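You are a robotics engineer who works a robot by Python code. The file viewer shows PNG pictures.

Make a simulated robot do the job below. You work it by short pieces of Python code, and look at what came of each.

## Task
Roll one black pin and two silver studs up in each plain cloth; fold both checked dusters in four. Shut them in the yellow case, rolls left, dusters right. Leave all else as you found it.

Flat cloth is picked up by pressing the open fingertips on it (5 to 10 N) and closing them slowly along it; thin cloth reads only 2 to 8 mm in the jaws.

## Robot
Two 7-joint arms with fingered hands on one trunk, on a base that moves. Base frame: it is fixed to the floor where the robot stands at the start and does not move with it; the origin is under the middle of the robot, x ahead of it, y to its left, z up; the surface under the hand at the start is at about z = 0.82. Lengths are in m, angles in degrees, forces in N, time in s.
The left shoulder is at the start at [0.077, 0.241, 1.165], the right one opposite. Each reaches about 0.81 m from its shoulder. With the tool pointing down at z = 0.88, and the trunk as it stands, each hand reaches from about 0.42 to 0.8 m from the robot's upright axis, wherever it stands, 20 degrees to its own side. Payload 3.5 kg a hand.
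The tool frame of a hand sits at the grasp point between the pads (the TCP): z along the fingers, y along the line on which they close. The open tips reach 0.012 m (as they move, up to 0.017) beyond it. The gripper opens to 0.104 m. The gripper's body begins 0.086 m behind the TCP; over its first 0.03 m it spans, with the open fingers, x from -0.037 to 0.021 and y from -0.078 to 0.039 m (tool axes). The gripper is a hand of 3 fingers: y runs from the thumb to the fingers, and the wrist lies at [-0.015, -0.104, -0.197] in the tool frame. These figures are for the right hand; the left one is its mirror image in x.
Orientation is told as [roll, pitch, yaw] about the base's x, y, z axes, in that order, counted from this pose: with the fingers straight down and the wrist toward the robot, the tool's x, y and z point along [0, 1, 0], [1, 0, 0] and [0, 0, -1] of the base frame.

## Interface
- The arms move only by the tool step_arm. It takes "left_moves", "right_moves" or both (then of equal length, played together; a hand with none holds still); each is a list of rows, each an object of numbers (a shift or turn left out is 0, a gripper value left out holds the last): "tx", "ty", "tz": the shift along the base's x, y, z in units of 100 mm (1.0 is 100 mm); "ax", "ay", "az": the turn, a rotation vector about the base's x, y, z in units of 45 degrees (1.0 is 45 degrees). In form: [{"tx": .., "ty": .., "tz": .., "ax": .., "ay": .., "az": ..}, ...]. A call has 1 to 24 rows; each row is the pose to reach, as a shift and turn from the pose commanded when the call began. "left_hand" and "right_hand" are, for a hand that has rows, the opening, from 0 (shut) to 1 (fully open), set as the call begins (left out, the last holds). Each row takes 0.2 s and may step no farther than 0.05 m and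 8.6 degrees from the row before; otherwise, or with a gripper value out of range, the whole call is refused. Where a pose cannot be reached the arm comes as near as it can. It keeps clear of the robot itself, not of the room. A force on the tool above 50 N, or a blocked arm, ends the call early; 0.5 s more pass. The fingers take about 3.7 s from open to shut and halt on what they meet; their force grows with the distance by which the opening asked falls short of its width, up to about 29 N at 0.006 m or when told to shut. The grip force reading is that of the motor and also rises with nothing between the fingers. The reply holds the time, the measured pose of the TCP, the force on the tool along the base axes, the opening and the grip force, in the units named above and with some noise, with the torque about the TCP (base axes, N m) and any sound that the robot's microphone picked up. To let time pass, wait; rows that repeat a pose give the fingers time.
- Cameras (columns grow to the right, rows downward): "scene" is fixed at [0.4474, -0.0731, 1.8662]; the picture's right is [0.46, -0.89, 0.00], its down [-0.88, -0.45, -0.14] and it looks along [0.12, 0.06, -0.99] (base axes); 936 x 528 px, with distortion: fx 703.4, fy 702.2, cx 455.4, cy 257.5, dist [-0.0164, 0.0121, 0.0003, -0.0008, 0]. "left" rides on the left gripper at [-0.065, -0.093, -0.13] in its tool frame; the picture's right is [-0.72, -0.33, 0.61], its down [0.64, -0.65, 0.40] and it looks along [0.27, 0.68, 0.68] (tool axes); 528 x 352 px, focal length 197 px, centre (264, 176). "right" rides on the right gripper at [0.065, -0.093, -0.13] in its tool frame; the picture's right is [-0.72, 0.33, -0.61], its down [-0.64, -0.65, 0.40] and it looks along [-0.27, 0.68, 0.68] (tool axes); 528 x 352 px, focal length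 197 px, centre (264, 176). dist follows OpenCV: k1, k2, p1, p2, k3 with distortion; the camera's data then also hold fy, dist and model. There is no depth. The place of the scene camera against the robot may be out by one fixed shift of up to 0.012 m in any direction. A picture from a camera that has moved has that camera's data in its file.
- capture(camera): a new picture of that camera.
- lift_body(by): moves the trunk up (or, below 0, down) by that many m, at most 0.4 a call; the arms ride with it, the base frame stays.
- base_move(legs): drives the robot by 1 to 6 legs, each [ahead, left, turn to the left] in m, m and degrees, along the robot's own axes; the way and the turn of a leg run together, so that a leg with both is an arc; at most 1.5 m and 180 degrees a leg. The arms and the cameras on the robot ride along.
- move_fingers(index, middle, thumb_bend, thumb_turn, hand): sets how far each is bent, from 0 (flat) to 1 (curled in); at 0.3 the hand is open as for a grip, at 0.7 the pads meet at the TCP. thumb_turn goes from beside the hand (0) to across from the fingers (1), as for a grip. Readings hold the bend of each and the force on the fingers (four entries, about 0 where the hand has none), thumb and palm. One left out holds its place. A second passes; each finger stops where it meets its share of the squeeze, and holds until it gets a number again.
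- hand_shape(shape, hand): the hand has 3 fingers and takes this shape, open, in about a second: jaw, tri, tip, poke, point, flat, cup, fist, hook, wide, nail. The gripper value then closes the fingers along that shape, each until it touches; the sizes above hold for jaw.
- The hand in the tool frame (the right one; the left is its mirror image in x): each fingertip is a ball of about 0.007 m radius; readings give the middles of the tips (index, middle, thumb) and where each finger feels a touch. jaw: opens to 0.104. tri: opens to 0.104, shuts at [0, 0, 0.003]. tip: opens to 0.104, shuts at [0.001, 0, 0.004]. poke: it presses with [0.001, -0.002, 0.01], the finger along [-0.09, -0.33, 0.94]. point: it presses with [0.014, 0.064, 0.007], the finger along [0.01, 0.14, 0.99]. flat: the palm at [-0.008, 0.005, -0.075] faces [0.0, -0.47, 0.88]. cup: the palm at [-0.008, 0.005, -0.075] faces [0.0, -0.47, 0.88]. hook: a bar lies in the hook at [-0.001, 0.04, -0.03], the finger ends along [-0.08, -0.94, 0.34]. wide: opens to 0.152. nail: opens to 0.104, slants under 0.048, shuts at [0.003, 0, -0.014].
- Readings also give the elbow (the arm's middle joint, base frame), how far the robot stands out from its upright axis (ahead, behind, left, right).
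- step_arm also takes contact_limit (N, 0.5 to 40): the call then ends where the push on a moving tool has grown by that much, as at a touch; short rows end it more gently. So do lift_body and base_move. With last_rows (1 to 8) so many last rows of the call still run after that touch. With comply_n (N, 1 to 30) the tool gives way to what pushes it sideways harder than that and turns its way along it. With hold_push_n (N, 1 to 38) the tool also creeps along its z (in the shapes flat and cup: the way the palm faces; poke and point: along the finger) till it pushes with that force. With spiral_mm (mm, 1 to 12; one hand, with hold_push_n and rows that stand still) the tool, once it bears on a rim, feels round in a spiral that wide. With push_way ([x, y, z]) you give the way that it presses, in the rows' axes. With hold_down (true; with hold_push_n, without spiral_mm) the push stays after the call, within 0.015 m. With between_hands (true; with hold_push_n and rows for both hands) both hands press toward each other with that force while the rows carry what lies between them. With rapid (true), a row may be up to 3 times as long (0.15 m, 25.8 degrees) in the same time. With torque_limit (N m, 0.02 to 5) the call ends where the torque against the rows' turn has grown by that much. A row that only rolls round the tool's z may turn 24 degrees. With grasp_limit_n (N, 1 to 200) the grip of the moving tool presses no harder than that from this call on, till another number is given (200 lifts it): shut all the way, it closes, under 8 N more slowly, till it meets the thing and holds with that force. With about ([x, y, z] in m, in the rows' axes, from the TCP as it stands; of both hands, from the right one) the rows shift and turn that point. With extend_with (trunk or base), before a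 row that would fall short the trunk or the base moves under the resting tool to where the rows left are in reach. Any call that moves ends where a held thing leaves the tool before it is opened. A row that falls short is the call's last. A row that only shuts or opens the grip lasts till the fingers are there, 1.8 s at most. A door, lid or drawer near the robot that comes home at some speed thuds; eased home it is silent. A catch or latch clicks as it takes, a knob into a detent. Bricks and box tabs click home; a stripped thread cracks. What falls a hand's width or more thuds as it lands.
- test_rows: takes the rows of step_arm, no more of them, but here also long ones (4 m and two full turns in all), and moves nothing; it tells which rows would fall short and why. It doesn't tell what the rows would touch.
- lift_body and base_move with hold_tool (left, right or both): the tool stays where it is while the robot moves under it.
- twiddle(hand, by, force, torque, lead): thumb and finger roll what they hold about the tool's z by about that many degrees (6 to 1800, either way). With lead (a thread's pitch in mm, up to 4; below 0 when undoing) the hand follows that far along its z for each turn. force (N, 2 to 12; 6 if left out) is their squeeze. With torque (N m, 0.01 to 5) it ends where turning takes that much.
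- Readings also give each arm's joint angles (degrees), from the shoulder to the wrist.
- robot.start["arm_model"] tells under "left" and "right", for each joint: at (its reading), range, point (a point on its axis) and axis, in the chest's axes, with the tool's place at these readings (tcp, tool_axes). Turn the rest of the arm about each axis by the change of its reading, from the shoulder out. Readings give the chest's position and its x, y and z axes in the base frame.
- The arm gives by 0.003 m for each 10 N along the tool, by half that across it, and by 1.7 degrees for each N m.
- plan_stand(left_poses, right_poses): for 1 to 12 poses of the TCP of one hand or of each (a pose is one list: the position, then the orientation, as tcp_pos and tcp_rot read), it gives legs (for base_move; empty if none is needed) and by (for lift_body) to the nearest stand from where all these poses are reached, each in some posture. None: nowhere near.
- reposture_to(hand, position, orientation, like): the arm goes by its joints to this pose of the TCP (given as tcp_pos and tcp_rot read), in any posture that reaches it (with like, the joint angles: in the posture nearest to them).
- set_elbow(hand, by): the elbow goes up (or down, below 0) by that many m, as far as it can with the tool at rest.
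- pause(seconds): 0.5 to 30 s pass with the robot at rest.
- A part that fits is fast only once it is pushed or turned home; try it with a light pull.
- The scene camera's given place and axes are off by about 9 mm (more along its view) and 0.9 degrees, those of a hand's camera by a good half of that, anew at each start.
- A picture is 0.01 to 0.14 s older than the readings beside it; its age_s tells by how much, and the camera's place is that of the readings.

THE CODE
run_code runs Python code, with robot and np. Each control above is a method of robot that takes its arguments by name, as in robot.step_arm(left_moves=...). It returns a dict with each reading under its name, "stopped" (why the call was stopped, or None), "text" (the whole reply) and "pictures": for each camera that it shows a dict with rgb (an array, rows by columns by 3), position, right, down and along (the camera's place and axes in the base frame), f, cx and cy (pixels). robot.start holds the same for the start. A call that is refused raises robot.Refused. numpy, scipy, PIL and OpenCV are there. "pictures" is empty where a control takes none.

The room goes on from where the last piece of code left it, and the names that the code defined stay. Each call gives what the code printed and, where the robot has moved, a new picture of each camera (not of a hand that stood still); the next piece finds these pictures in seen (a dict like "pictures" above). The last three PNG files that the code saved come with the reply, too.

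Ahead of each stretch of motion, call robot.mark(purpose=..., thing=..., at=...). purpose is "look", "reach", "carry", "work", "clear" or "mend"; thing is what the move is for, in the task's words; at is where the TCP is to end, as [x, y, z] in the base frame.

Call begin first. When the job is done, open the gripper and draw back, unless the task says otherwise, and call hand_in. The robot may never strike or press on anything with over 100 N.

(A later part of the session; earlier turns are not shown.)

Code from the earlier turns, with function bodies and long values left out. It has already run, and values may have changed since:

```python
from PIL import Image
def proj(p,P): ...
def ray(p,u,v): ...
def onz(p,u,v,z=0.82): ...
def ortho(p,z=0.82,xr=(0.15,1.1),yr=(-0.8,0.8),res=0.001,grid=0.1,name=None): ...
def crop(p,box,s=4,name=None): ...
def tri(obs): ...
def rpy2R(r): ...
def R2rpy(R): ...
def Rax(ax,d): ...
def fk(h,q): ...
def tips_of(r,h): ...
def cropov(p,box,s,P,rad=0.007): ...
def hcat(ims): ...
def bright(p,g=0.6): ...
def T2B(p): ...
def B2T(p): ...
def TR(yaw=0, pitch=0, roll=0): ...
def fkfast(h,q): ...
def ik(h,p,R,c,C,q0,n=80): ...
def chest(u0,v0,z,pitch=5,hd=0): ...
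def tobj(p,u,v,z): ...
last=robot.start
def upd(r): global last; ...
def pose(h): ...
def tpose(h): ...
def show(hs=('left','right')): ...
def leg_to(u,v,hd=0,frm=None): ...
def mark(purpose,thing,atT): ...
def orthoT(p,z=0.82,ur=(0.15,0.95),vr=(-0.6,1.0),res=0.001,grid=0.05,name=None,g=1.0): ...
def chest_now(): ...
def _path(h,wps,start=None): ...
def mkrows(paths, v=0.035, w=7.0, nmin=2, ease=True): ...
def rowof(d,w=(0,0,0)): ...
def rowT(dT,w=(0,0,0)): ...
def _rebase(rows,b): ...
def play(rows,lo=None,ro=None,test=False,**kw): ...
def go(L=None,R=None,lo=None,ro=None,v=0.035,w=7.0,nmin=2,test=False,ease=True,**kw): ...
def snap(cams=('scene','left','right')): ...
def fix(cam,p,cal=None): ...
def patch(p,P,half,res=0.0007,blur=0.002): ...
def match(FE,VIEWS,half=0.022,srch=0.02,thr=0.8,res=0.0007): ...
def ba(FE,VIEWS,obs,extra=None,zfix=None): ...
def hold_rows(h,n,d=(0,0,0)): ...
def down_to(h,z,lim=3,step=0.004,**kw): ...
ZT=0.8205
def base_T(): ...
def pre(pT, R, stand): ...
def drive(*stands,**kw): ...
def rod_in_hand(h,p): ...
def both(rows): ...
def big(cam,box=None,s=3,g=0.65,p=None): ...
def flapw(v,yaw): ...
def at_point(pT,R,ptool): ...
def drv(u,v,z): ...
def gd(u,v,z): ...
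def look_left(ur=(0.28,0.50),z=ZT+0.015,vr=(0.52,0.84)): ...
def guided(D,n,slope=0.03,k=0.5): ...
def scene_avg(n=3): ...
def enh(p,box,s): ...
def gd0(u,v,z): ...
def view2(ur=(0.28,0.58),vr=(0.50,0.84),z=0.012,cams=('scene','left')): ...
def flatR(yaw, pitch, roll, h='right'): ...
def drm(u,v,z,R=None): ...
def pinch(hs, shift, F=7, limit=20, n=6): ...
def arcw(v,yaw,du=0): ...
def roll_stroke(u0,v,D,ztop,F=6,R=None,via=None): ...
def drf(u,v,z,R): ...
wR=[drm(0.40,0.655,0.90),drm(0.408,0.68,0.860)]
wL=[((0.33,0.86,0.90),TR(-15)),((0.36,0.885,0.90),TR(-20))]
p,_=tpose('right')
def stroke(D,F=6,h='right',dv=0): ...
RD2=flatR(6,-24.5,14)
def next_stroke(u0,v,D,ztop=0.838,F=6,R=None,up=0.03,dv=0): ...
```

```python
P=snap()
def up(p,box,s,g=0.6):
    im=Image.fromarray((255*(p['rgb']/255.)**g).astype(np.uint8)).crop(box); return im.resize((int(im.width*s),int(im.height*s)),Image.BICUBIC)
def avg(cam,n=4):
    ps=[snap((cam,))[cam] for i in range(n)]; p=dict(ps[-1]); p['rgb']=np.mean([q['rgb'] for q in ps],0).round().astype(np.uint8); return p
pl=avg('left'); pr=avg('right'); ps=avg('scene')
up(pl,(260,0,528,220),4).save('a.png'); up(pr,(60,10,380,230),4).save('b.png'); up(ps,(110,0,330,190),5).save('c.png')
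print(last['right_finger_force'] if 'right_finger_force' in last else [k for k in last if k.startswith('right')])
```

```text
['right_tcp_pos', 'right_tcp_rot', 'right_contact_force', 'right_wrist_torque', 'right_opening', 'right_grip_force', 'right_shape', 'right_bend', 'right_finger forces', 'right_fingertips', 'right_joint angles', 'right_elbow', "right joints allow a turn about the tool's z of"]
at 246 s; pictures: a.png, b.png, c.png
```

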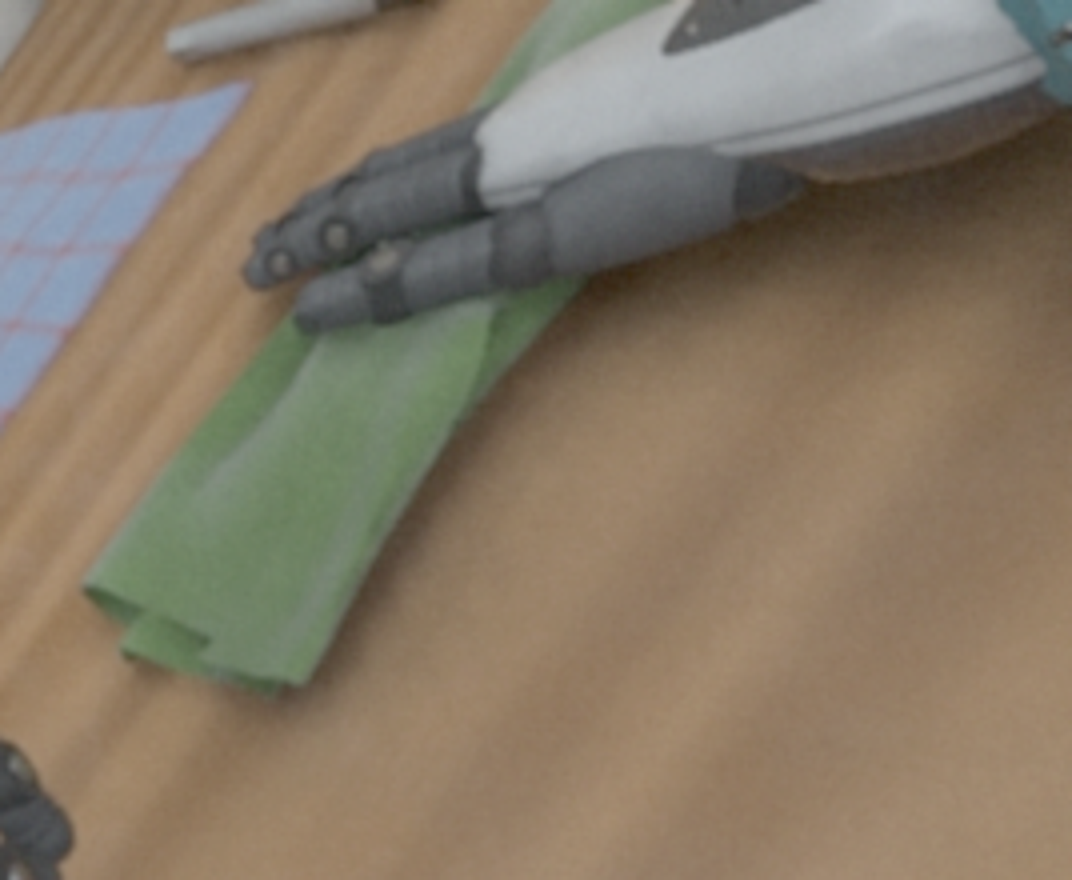

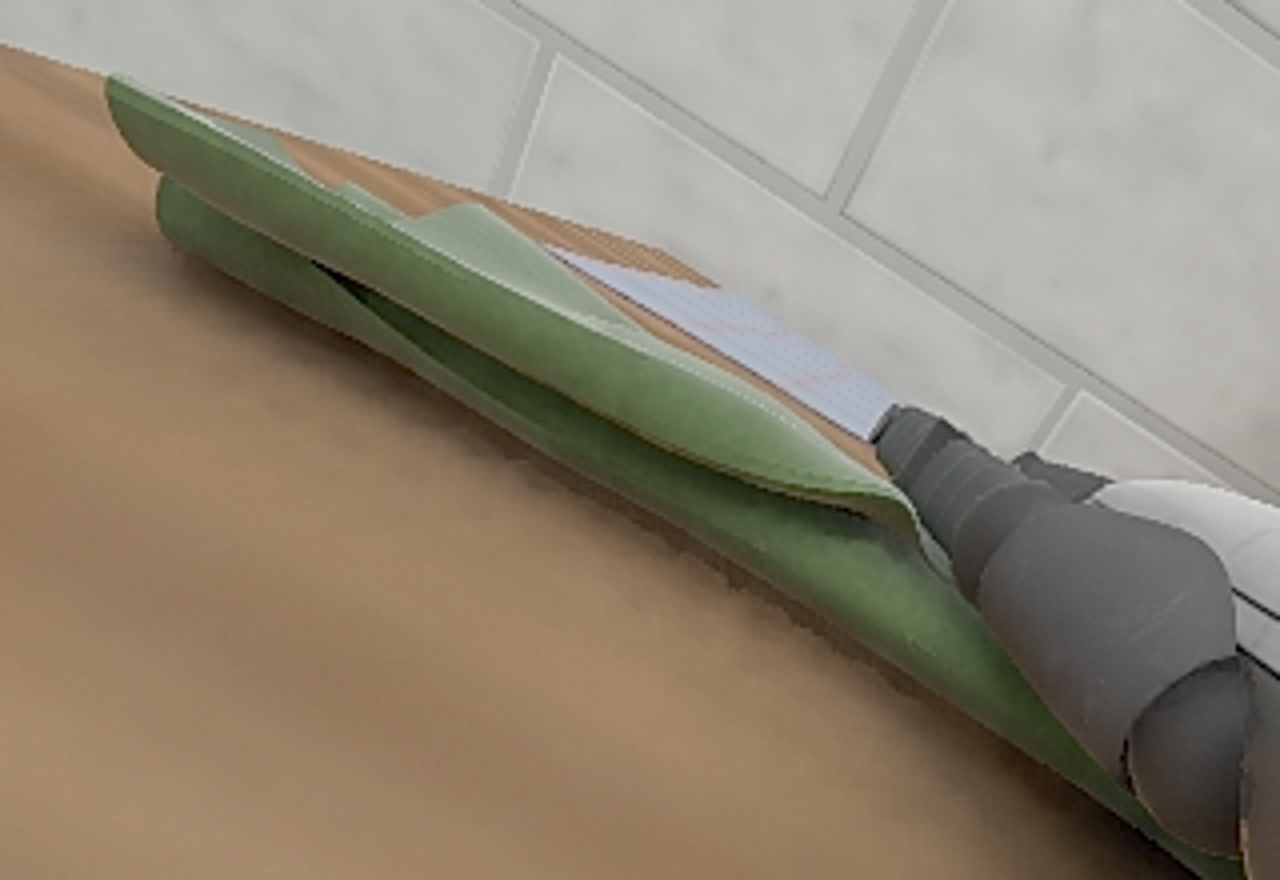

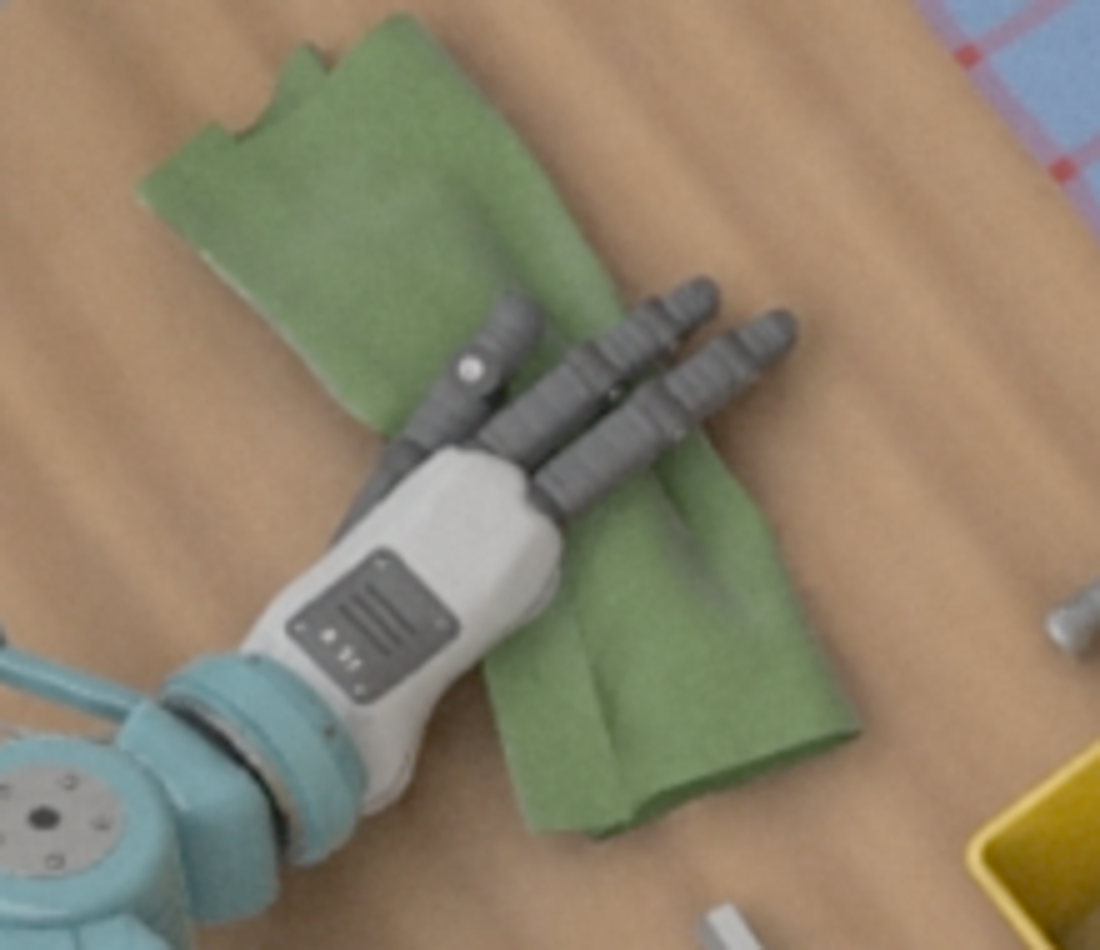

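```python
print(last['right_finger forces'], last['right_bend'], last['right_fingertips'])
print(last['text'][:1500])
prf=fix('right',pr); plf=fix('left',pl); psf=fix('scene',ps)
for (x,y) in [(165,240),(400,380),(600,505),(800,625),(1000,755),(1150,850)]:
    print(B2T(onz(prf,60+x/4,10+y/4,ZT+0.004)).round(3))
hcat([orthoT(psf,z=ZT+0.012,ur=(0.32,0.52),vr=(0.50,0.86),res=0.0004,grid=0.02,g=0.6)]).save('a.png')
```

```text
[0.0, 0.0, 0.0, 0.1, 0.0, 0.0] [0.0, 0.0, 0.7, 0.0] [[0.0111, 0.0957, -0.0249], [-0.0115, 0.1059, -0.0184], [0.0413, 0.0571, -0.0474]]
clock: 245.9
left_tcp_pos: [0.6848, 0.666, 0.9006]
left_tcp_rot: [-0.1, 0.3, -43.5]
left_contact_force: [-1.0, -0.7, 1.0]
left_wrist_torque: [0.15, -0.1, 0.07]
left_opening: 0.0
left_grip_force: 3.0
left_shape: jaw
left_bend: [0.7, 0.71, 0.71, 1.0]
left_finger forces: [0.0, 0.1, 0.0, 0.0, 0.1, 0.0]
left_fingertips: [[-0.0071, 0.0044, 0.0037], [0.0107, 0.0016, 0.004], [0.0009, -0.0054, 0.0016]]
left_joint angles: [65.6, 53.4, -61.3, 113.8, 51.2, -68.1, 37.3]
left_elbow: [0.537, 1.013, 1.067]
right_tcp_pos: [0.6407, 0.4531, 0.7731]
right_tcp_rot: [15.5, -23.7, -25.3]
right_contact_force: [-1.0, 0.2, 8.4]
right_wrist_torque: [0.08, 0.1, 0.07]
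right_opening: 0.096
right_grip_force: 0.0
right_shape: flat
right_bend: [0.0, 0.0, 0.7, 0.0]
right_finger forces: [0.0, 0.0, 0.0, 0.1, 0.0, 0.0]
right_fingertips: [[0.0111, 0.0957, -0.0249], [-0.0115, 0.1059, -0.0184], [0.0413, 0.0571, -0.0474]]
right_joint angles: [63.8, 19.7, -95.3, 89.1, -11.3, -59.5, 109.1]
right_elbow: [0.278, 0.272, 0.994]
right joints allow a turn about the tool's z of: [140.0, -350.0]
trunk travel left (down, up): [-0.263, 0.491]
robot x, y, heading: [0.1174, 0.6883, -24.4]
stands out: [0.67, 0.24, 0.54, 0.38]
chest position: [0.1694, 0.6649, 1.1688]
chest axes: [[0.9025, -0.4004, -0.1585], [0.4055, 0.9141, 0.0], [0.1448, -0.0643, 0.9874]]
[0.377 0.806 0.824]
[0.376 0.769 0.824]
[0.373 0.735 0.824]
[0.372 0.701 0.824]
[0.367 0.666 0.824]
[0.364 0.64  0.824]
at 246 s; pictures: a.png
```

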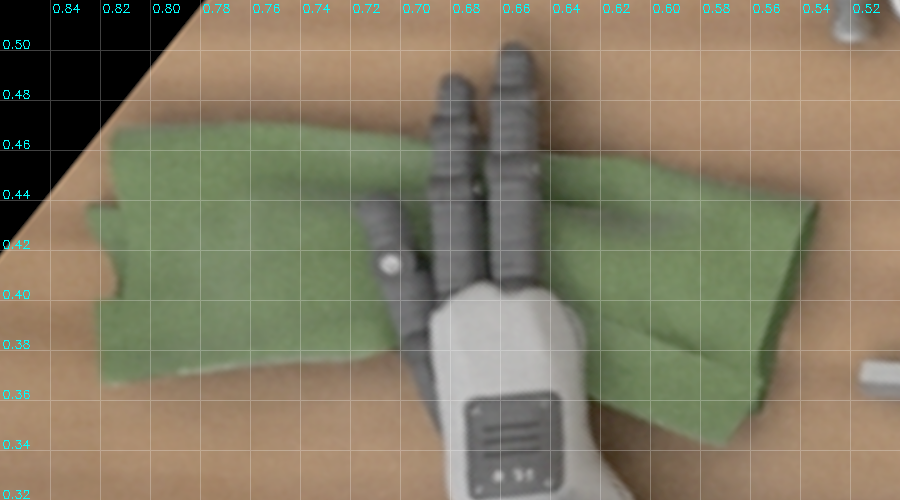

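```python
RB=flatR(4,-16,14)
mark('mend','green cloth roll',drm(0.41,0.68,0.845,RB)[0])
w=[drm(0.496,0.665,0.858,flatR(5,-20,14)),drm(0.497,0.68,0.848,RB)]
go(R=w,v=0.02)
p,_=tpose('right'); down_to('right',p[2]-0.019,lim=3,step=0.003); print('touch',B2T(tips_of(last,'right'))[1],B2T(last['right_contact_force']),B2T(last['right_wrist_torque']))
show(['right'])
```

```text
touch [0.497  0.6791 0.8259] [0.4065 0.0692 2.    ] [-0.094   0.0898  0.02  ]
right T [0.4    0.6983 0.7816] ypr [ -2.5 -15.2  14. ] F [0.4 0.1 2. ] open 0.096 grip 0.1 q [ 67  15 -93  87   4 -63 102]
t 249.3 base [-0.1692  0.6774] -0.7 stopped None
at 249 s; pictures: scene, right
```

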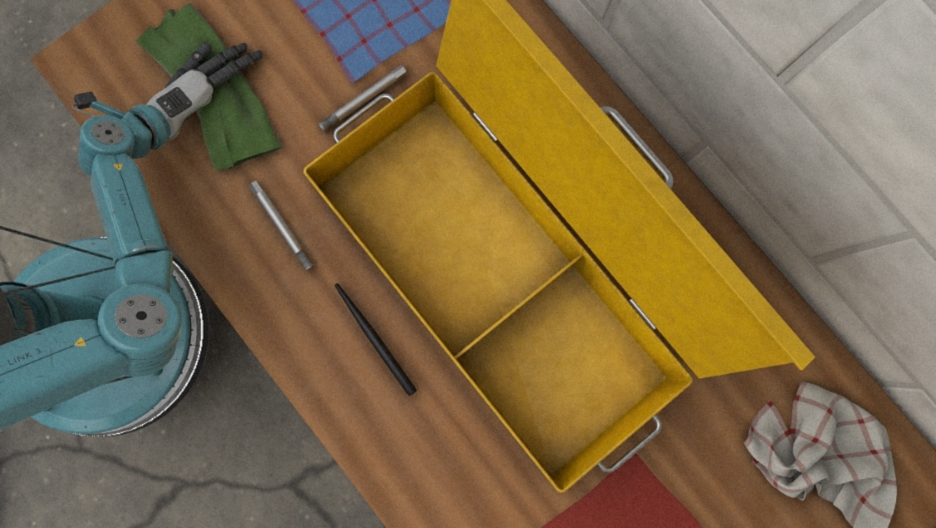

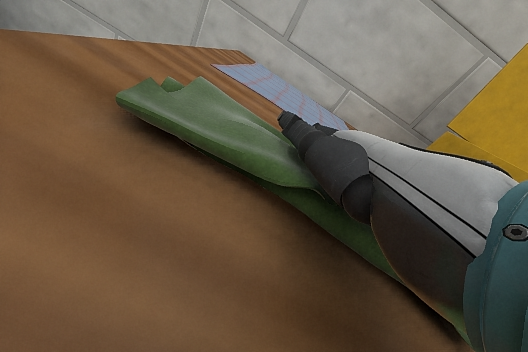

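```python
RGr=TR(0,20)
GT_R=np.array([-0.0025,0.042,0.004])
def gdr(u,v,z,R=None): return at_point((u,v,z),RGr if R is None else R,GT_R)
mark('mend','green cloth roll',gdr(0.328,0.68,0.829)[0])
go(R=[drm(0.49,0.68,0.865,flatR(3,-8,10)),((0.385,0.68,0.895),TR(0,20))],v=0.035)
upd(robot.hand_shape(shape='jaw',hand='right'))
go(R=[gdr(0.404,0.68,0.856)],ro=0.069,v=0.008,nmin=5)
show(['right']); print(B2T(tips_of(last,'right')))
view2(ur=(0.28,0.52),vr=(0.48,0.88),z=0.016,cams=('scene','right'))
```

```text
right T [0.3658 0.6823 0.874 ] ypr [-0.  20.1 -0.1] F [0.2 0.4 0.7] open 0.0687 grip 0.0 q [ 84   8 -81  76  58 -86  67]
t 253.9 base [-0.1692  0.6774] -0.7 stopped None
[[0.4026 0.688  0.8557]
 [0.4033 0.671  0.8556]
 [0.3247 0.6822 0.8857]]
at 254 s; pictures: scene, right, c.png
```

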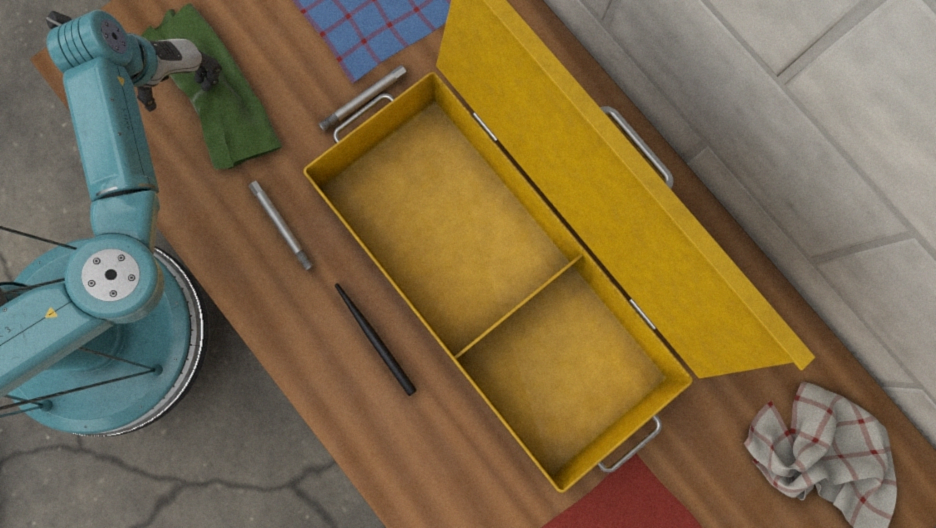

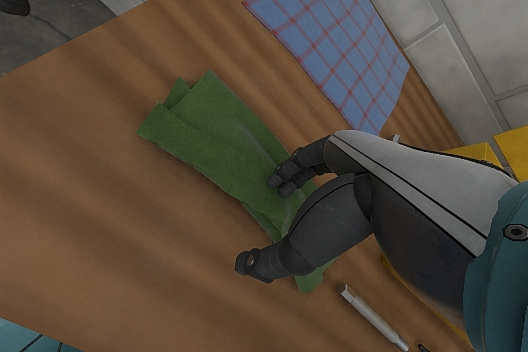

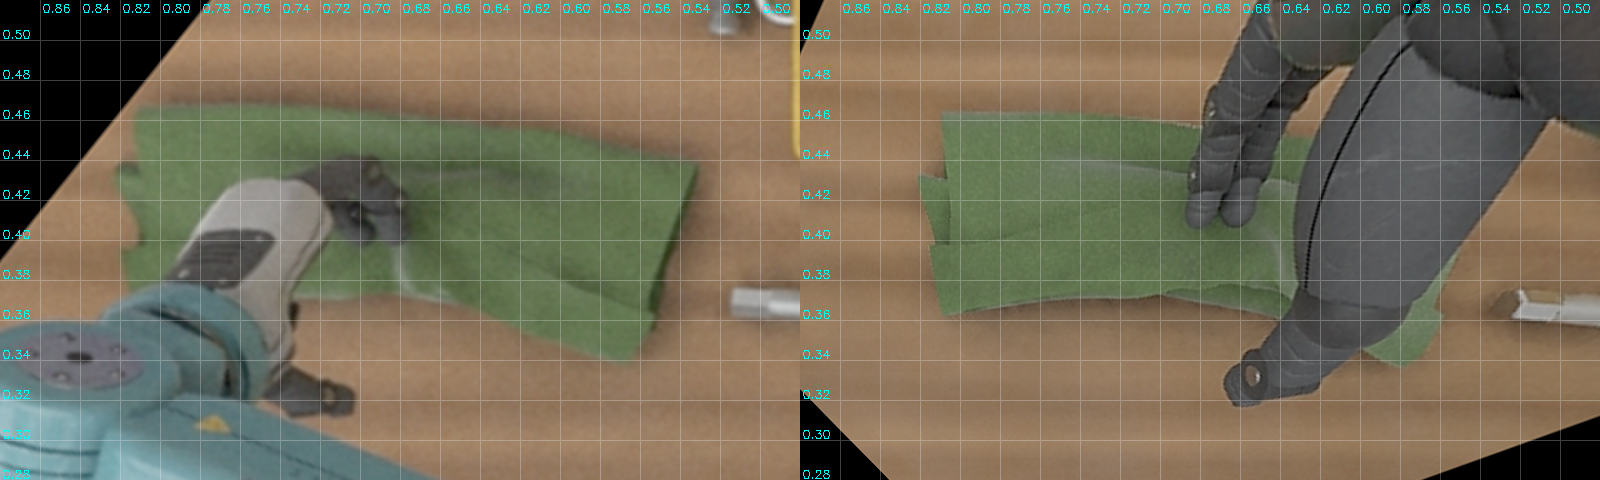

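```python
p,_=tpose('right'); down_to('right',p[2]-0.016,lim=3,step=0.003); print('touch',B2T(tips_of(last,'right'))[:2],B2T(last['right_contact_force']))
rows=[rowT((0,0,0))]+[rowT((-d,0,0)) for d in np.linspace(0.004,0.028,7)]
play({'right':rows},hold_push_n=3); print(B2T(tips_of(last,'right'))[:2],B2T(last['right_contact_force']))
view2(ur=(0.28,0.52),vr=(0.48,0.88),z=0.016,cams=('scene','right'))
```

```text
STOPPED: stopped in row 6 (right hand): the force on the tool changed by as much as was asked; the commanded pose now lies on the row's line, as far along as the tool got
touch [[0.4028 0.688  0.8462]
 [0.4035 0.6716 0.8474]] [0.1429 0.172  2.1   ]
[[0.3748 0.6878 0.8461]
 [0.3755 0.6714 0.8473]] [ 0.2233 -0.0112  0.3   ]
at 258 s; pictures: scene, right, c.png
```

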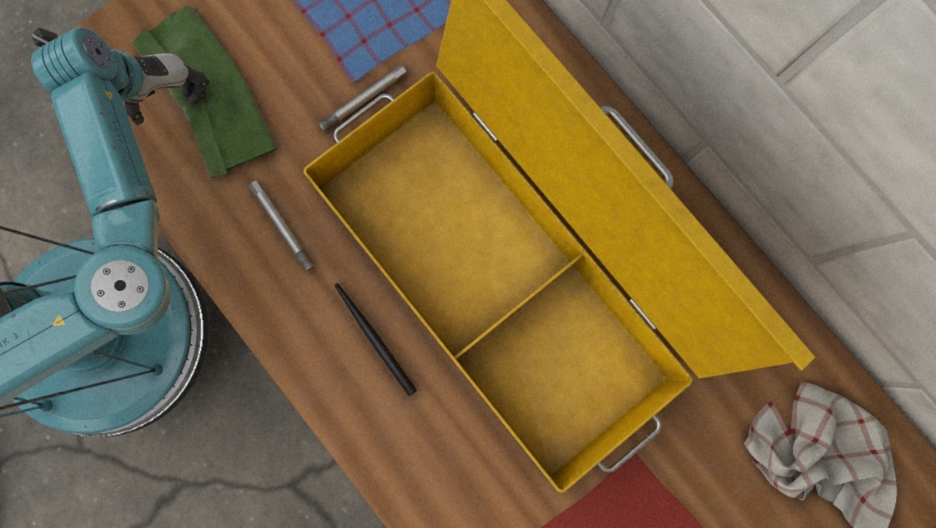

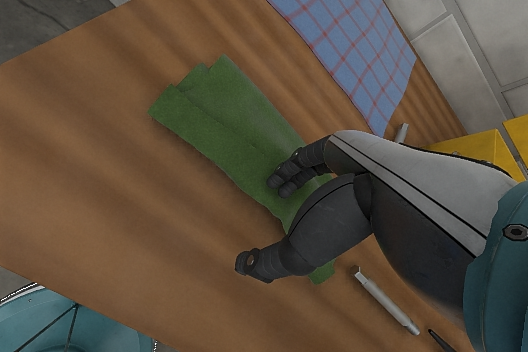

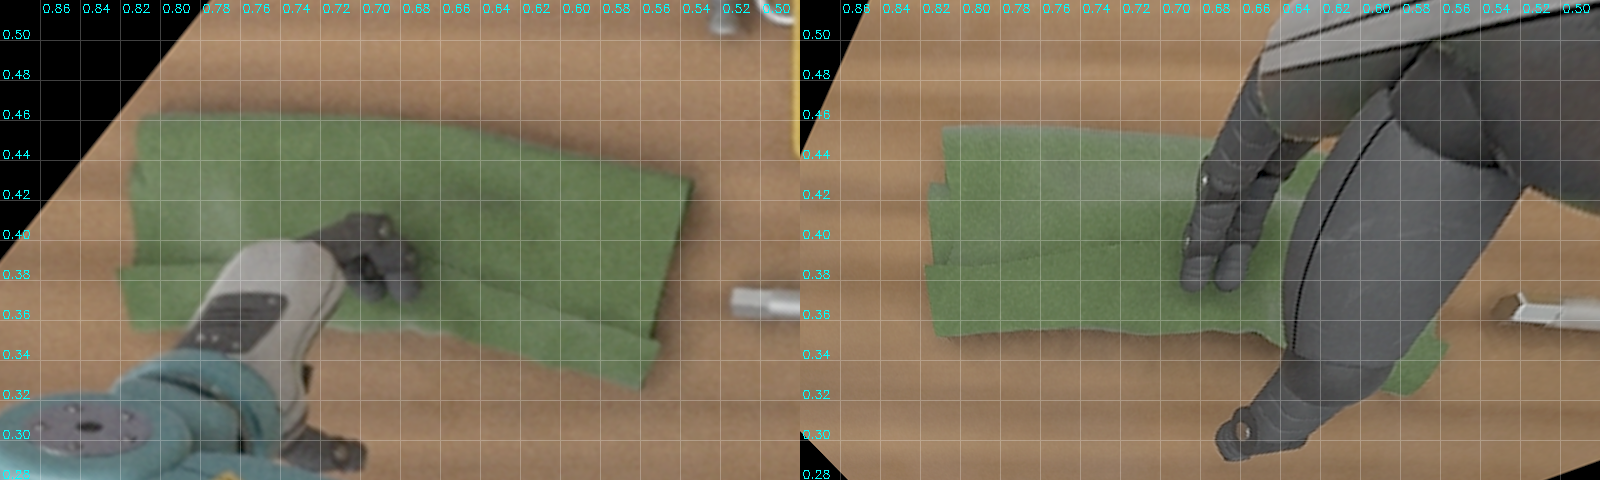

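```python
pts=[(0,-0.001),(0.001,-0.002),(0.003,-0.003),(0.006,-0.005),(0.009,-0.0075),(0.012,-0.010),(0.014,-0.0125),(0.016,-0.014),(0.018,-0.015),(0.021,-0.0155),(0.025,-0.0155)]+[(d,-0.0155) for d in np.arange(0.031,0.062,0.006)]
play({'right':[rowT((-a,0,b)) for a,b in pts]},hold_push_n=3.5); print(B2T(tips_of(last,'right'))[:2],B2T(last['right_contact_force']))
view2(ur=(0.24,0.50),vr=(0.48,0.88),z=0.008,cams=('scene','right'))
```

```text
[[0.3142 0.6893 0.8276]
 [0.3137 0.6714 0.8287]] [0.9045 0.1786 2.6   ]
at 262 s; pictures: scene, right, c.png
```

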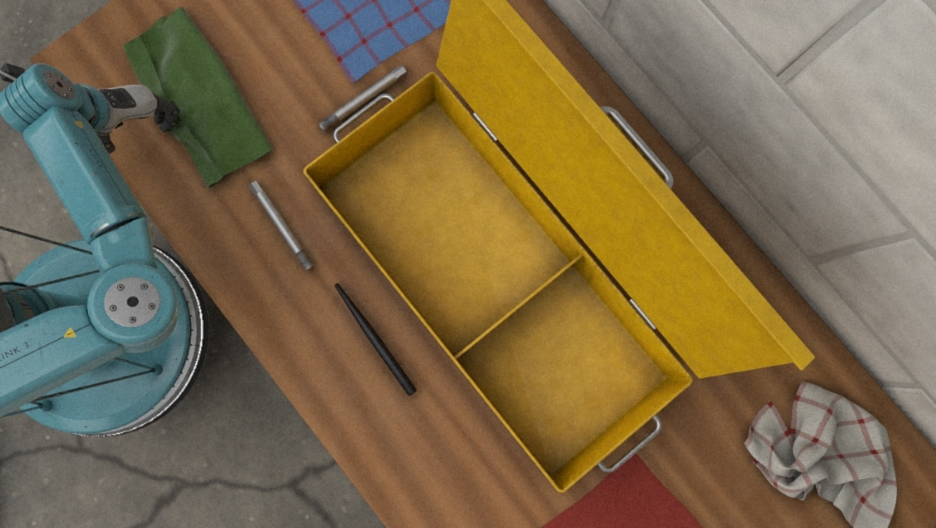

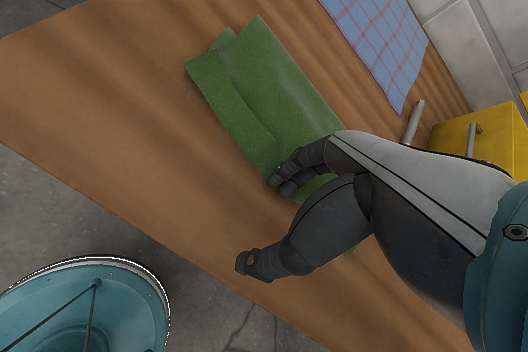

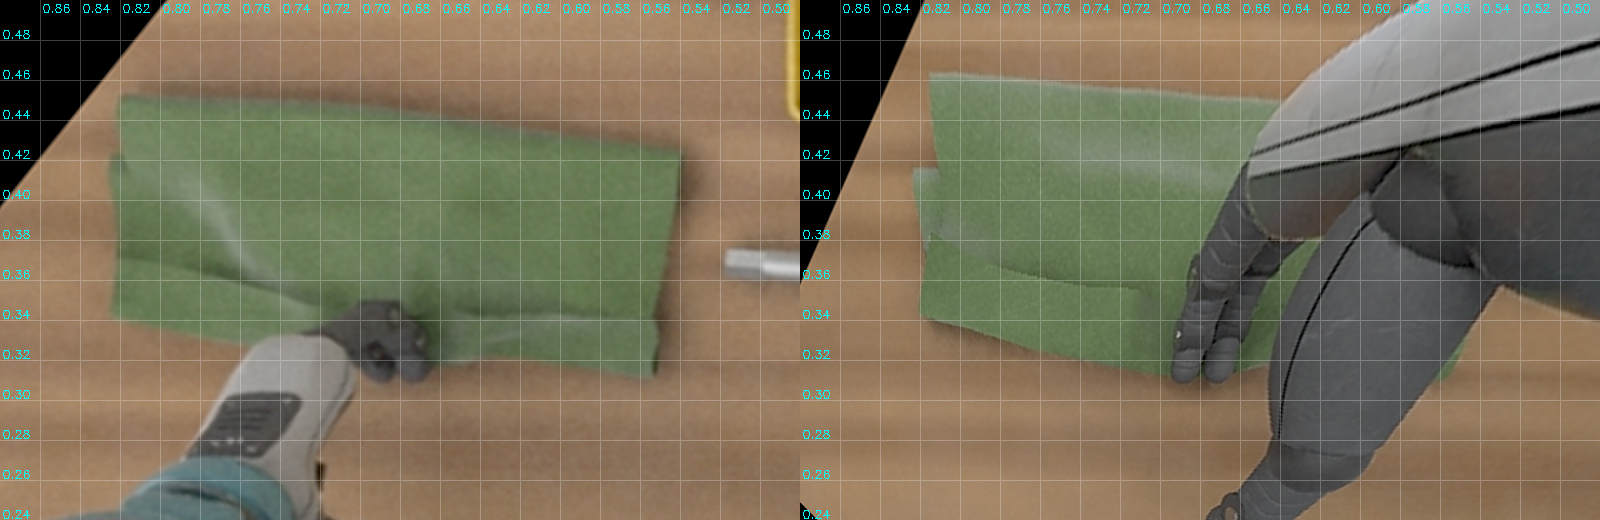

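```python
GT_L=np.array([0.0025,0.042,0.004])
def gdl(u,v,z,R=None): return at_point((u,v,z),RGr if R is None else R,GT_L)
RL_=TR(-6,20); RR_=TR(6,20)
mark('mend','green cloth roll',gdr(0.268,0.59,0.829,RR_)[0])
wR=[gdr(0.316,0.672,0.858),gdr(0.326,0.595,0.856,RR_),gdr(0.328,0.588,0.836,RR_)]
wL=[((0.35,0.86,0.90),TR(-16,6)),gdl(0.346,0.785,0.868,RL_),gdl(0.346,0.775,0.838,RL_)]
go(L=wL,R=wR,lo=0.069,ro=0.069,v=0.016)
show(); print(B2T(tips_of(last,'left')),B2T(tips_of(last,'right')))
view2(ur=(0.24,0.50),vr=(0.48,0.88),z=0.004,cams=('left','right'))
```

```text
left T [0.3078 0.7762 0.8558] ypr [-6.  19.9  0. ] F [ 0.  -0.1  1.5] open 0.0671 grip 0.0 q [ 68  29 -68 105  50 -93  60]
right T [0.2893 0.5862 0.8533] ypr [ 5.9 20.4  0.1] F [0.4 0.5 0.4] open 0.0681 grip 0.1 q [ 77  30 -81 108  56 -87  69]
t 264.3 base [-0.1692  0.6774] -0.7 stopped None
[[0.344  0.7658 0.8382]
 [0.3464 0.7828 0.8385]
 [0.2665 0.7802 0.8678]] [[0.326  0.5959 0.8352]
 [0.3275 0.5787 0.8355]
 [0.2485 0.5819 0.8652]]
at 264 s; pictures: scene, right, left, c.png
```

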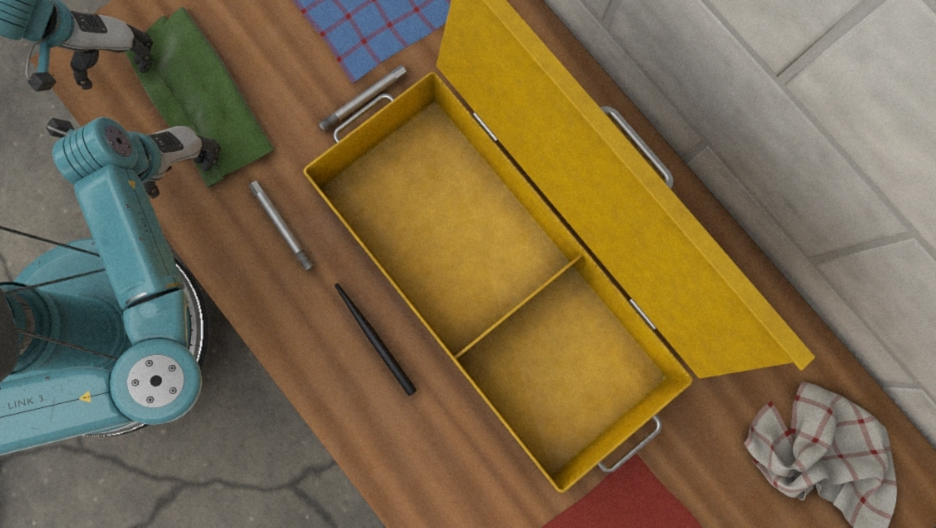

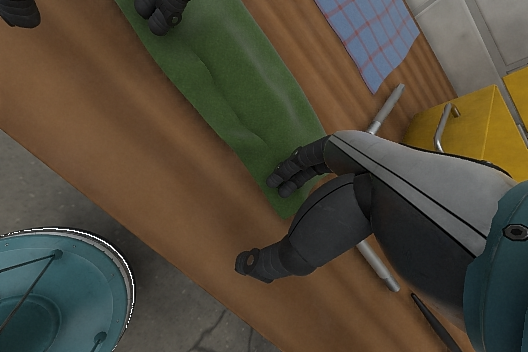

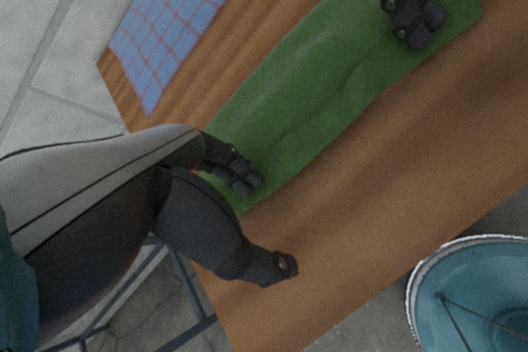

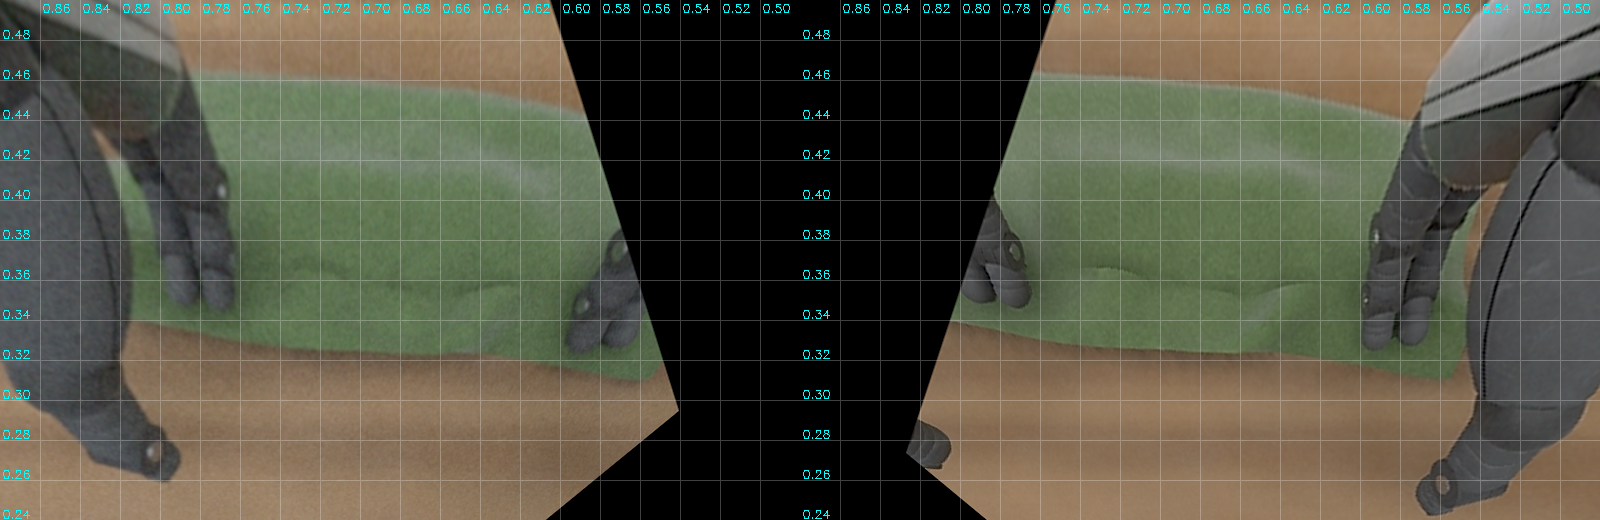

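```python
def dragrows(dz,D,dv=0):
    return [rowT((0,0,-dz*f)) for f in (0.4,0.8,1,1,1)]+[rowT((-d,dv*d/D,-dz)) for d in np.linspace(D/10,D,10)]
play({'left':dragrows(0.0095,0.064),'right':dragrows(0.0065,0.056)},hold_push_n=4)
show(); print(B2T(tips_of(last,'left')),B2T(tips_of(last,'right')))
view2(ur=(0.22,0.48),vr=(0.48,0.88),z=0.006,cams=('scene','right'))
```

```text
left T [0.2446 0.7766 0.8488] ypr [-6.  19.8 -0. ] F [0.8 0.9 1. ] open 0.0671 grip 0.0 q [ 63  33 -69 119  47 -98  69]
right T [0.2329 0.5866 0.846 ] ypr [ 5.9 19.9  0.2] F [1.7 0.2 5.9] open 0.0694 grip 0.1 q [ 73  33 -82 120  51 -91  78]
t 267.9 base [-0.1692  0.6774] -0.7 stopped None
[[0.2807 0.7669 0.832 ]
 [0.2833 0.7832 0.8316]
 [0.2033 0.7806 0.8608]] [[0.2698 0.5963 0.8282]
 [0.2712 0.5791 0.8285]
 [0.192  0.5823 0.8576]]
at 268 s; pictures: scene, right, left, c.png
```

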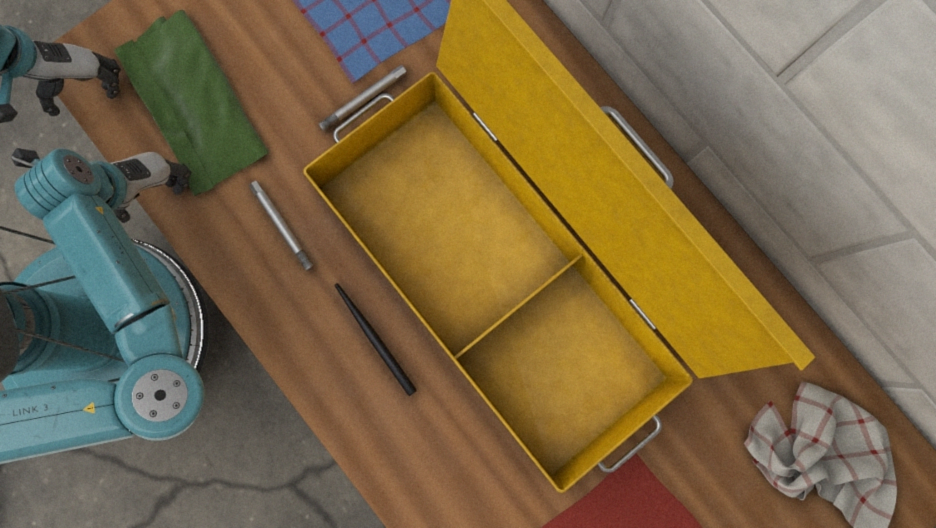

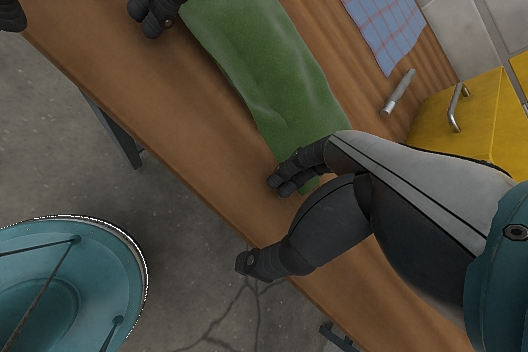

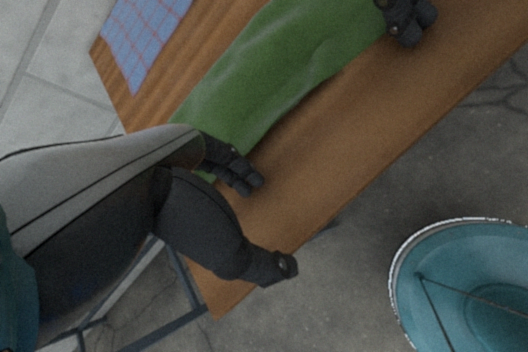

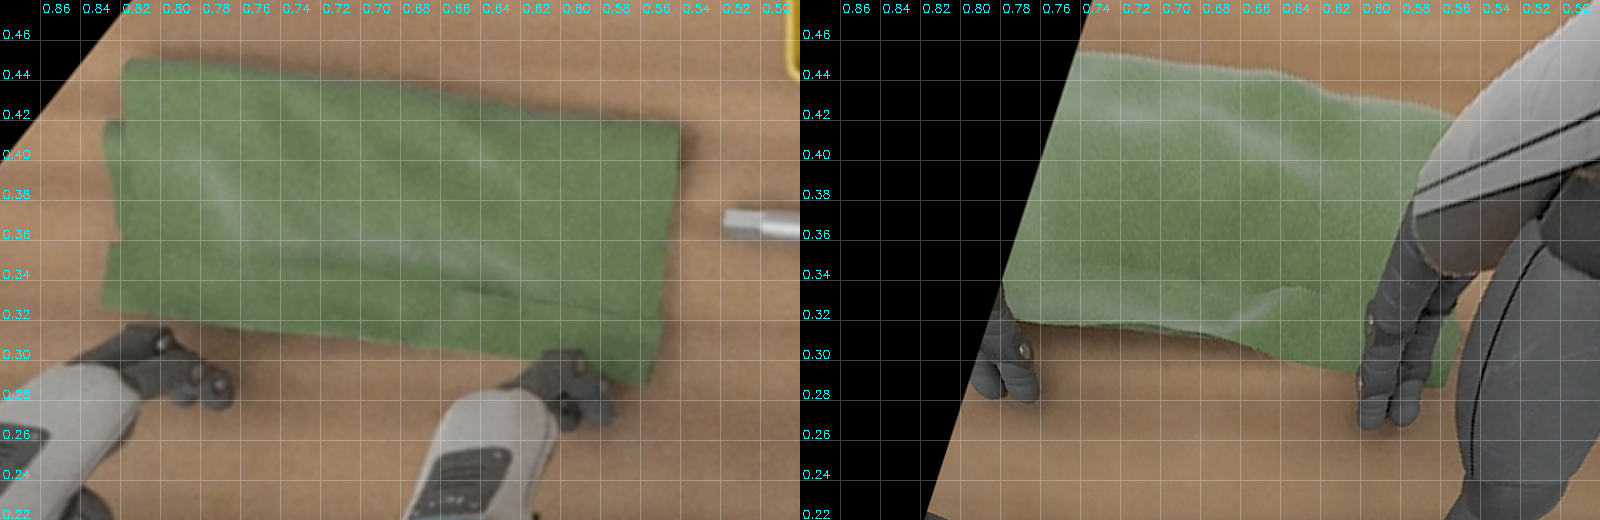

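```python
RL_=TR(-5,0); RR_=TR(5,0)
mark('mend','green cloth roll',(0.30,0.575,0.836))
wL=[((0.275,0.785,0.868),TR(-5,12)),((0.327,0.795,0.858),RL_),((0.328,0.795,0.842),RL_)]
wR=[((0.255,0.582,0.868),TR(5,12)),((0.299,0.577,0.858),RR_),((0.300,0.577,0.842),RR_)]
go(L=wL,R=wR,lo=0.028,ro=0.028,v=0.011,w=4,grasp_limit_n=20)
show(); print(B2T(tips_of(last,'left')),B2T(tips_of(last,'right')))
view2(ur=(0.24,0.48),vr=(0.48,0.88),z=0.004,cams=('left','right'))
```

```text
left T [0.3282 0.795  0.8418] ypr [-5.1  0.3  0.1] F [-0.6 -1.   1.6] open 0.0266 grip 0.1 q [ 61  37 -70 116  27 -84  67]
right T [0.299  0.5763 0.8396] ypr [ 5.1  0.4 -0.2] F [ 0.3  0.3 -0.1] open 0.0273 grip 0.1 q [ 72  36 -86 121  29 -83  80]
t 270.8 base [-0.1692  0.6774] -0.7 stopped None
[[0.349  0.7874 0.8375]
 [0.3496 0.8044 0.8373]
 [0.3073 0.7969 0.8386]] [[0.3186 0.5832 0.8355]
 [0.3211 0.5669 0.8354]
 [0.2783 0.5742 0.8372]]
at 271 s; pictures: scene, right, left, c.png
```

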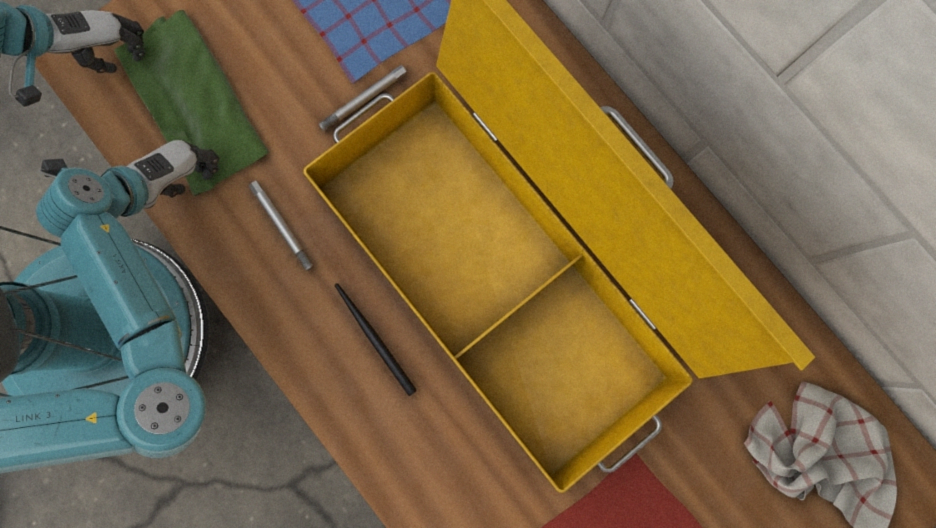

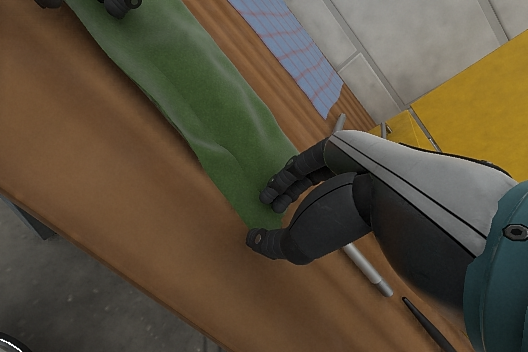

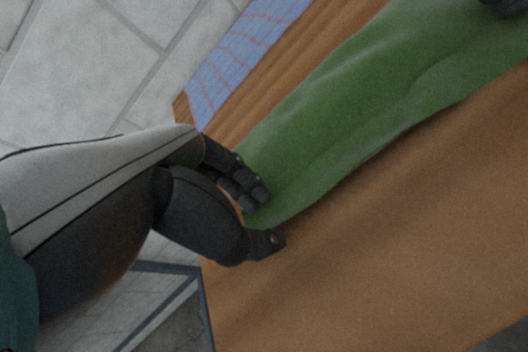

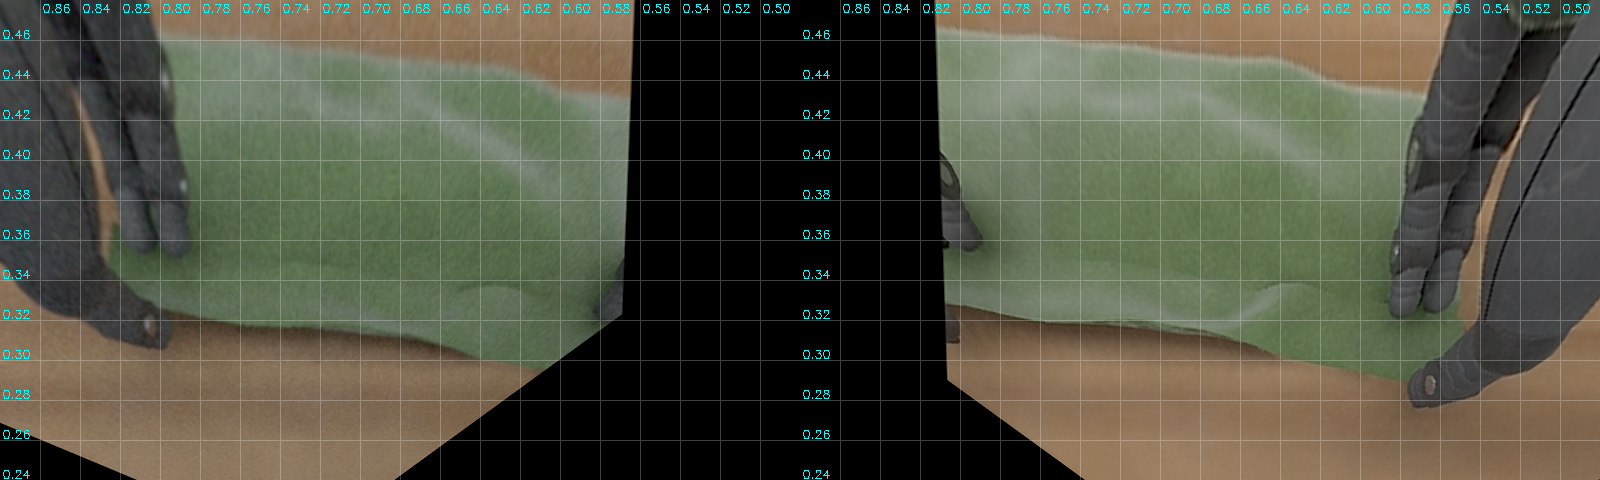

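```python
def pinch2(hs,shift,F=7,limit=20,n=6,zt=0.832):
    rows={}
    for h in hs:
        d=tpose(h)[0][2]-zt
        rows[h]=[rowT((0,0,-d*f)) for f in (0.45,0.8,1,1,1,1)]
    play(rows,hold_push_n=F); show(hs)
    fr=list(np.arange(1,n+1)/n)+[1,1,1]
    kw={('lo' if h=='left' else 'ro'):0 for h in hs}
    r=play({h:[rowT(np.array(shift[h])*x) for x in fr] for h in hs},hold_push_n=F,grasp_limit_n=limit,**kw); show(hs)
    if r['stopped'] and max(last[h+'_opening'] for h in hs)>0.012:
        play({h:[rowT((0,0,0))]*3 for h in hs},hold_push_n=F,grasp_limit_n=limit,**kw); show(hs)
pinch2(('left','right'),{'left':(0.010,0,0),'right':(0.010,0,0)},F=8)
pL,_=tpose('left'); pR,_=tpose('right')
go(L=[(pL+(0.008,0,0.035),None)],R=[(pR+(0.008,0,0.035),None)],v=0.012)
show()
```

```text
left T [0.3286 0.7949 0.8326] ypr [-5.1 -0.2  0.1] F [-0.6  0.4  6.1] open 0.0286 grip 0.2 q [ 60  37 -71 116  25 -82  67]
right T [0.2996 0.5772 0.8323] ypr [ 5.1 -0.3 -0.1] F [-0.5 -0.2  7.8] open 0.0292 grip 0.1 q [ 71  36 -86 120  27 -82  80]
t 272.6 base [-0.1692  0.6774] -0.7 stopped None
left T [0.3376 0.794  0.8333] ypr [-5.1  0.1  0. ] F [-0.7 -0.6  7.5] open 0.0 grip 20.4 q [ 60  36 -70 113  26 -81  66]
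right T [0.3091 0.5773 0.8324] ypr [ 5.1  0.2 -0.1] F [-0.1  0.2  6.5] open 0.0 grip 19.9 q [ 71  36 -86 118  28 -81  79]
t 274.9 base [-0.1692  0.6774] -0.7 stopped None
left T [0.346  0.7945 0.865 ] ypr [-5.1  0.3  0.1] F [-0.1  0.3  0.8] open 0.0 grip 20.1 q [ 64  36 -68 114  31 -85  64]
right T [0.3176 0.5766 0.8645] ypr [ 5.1  0.4 -0.1] F [-0.1  0.1 -0.5] open 0.0 grip 2.9 q [ 74  36 -83 119  33 -84  77]
t 276.5 base [-0.1692  0.6774] -0.7 stopped None
at 277 s; pictures: scene, right, left
```

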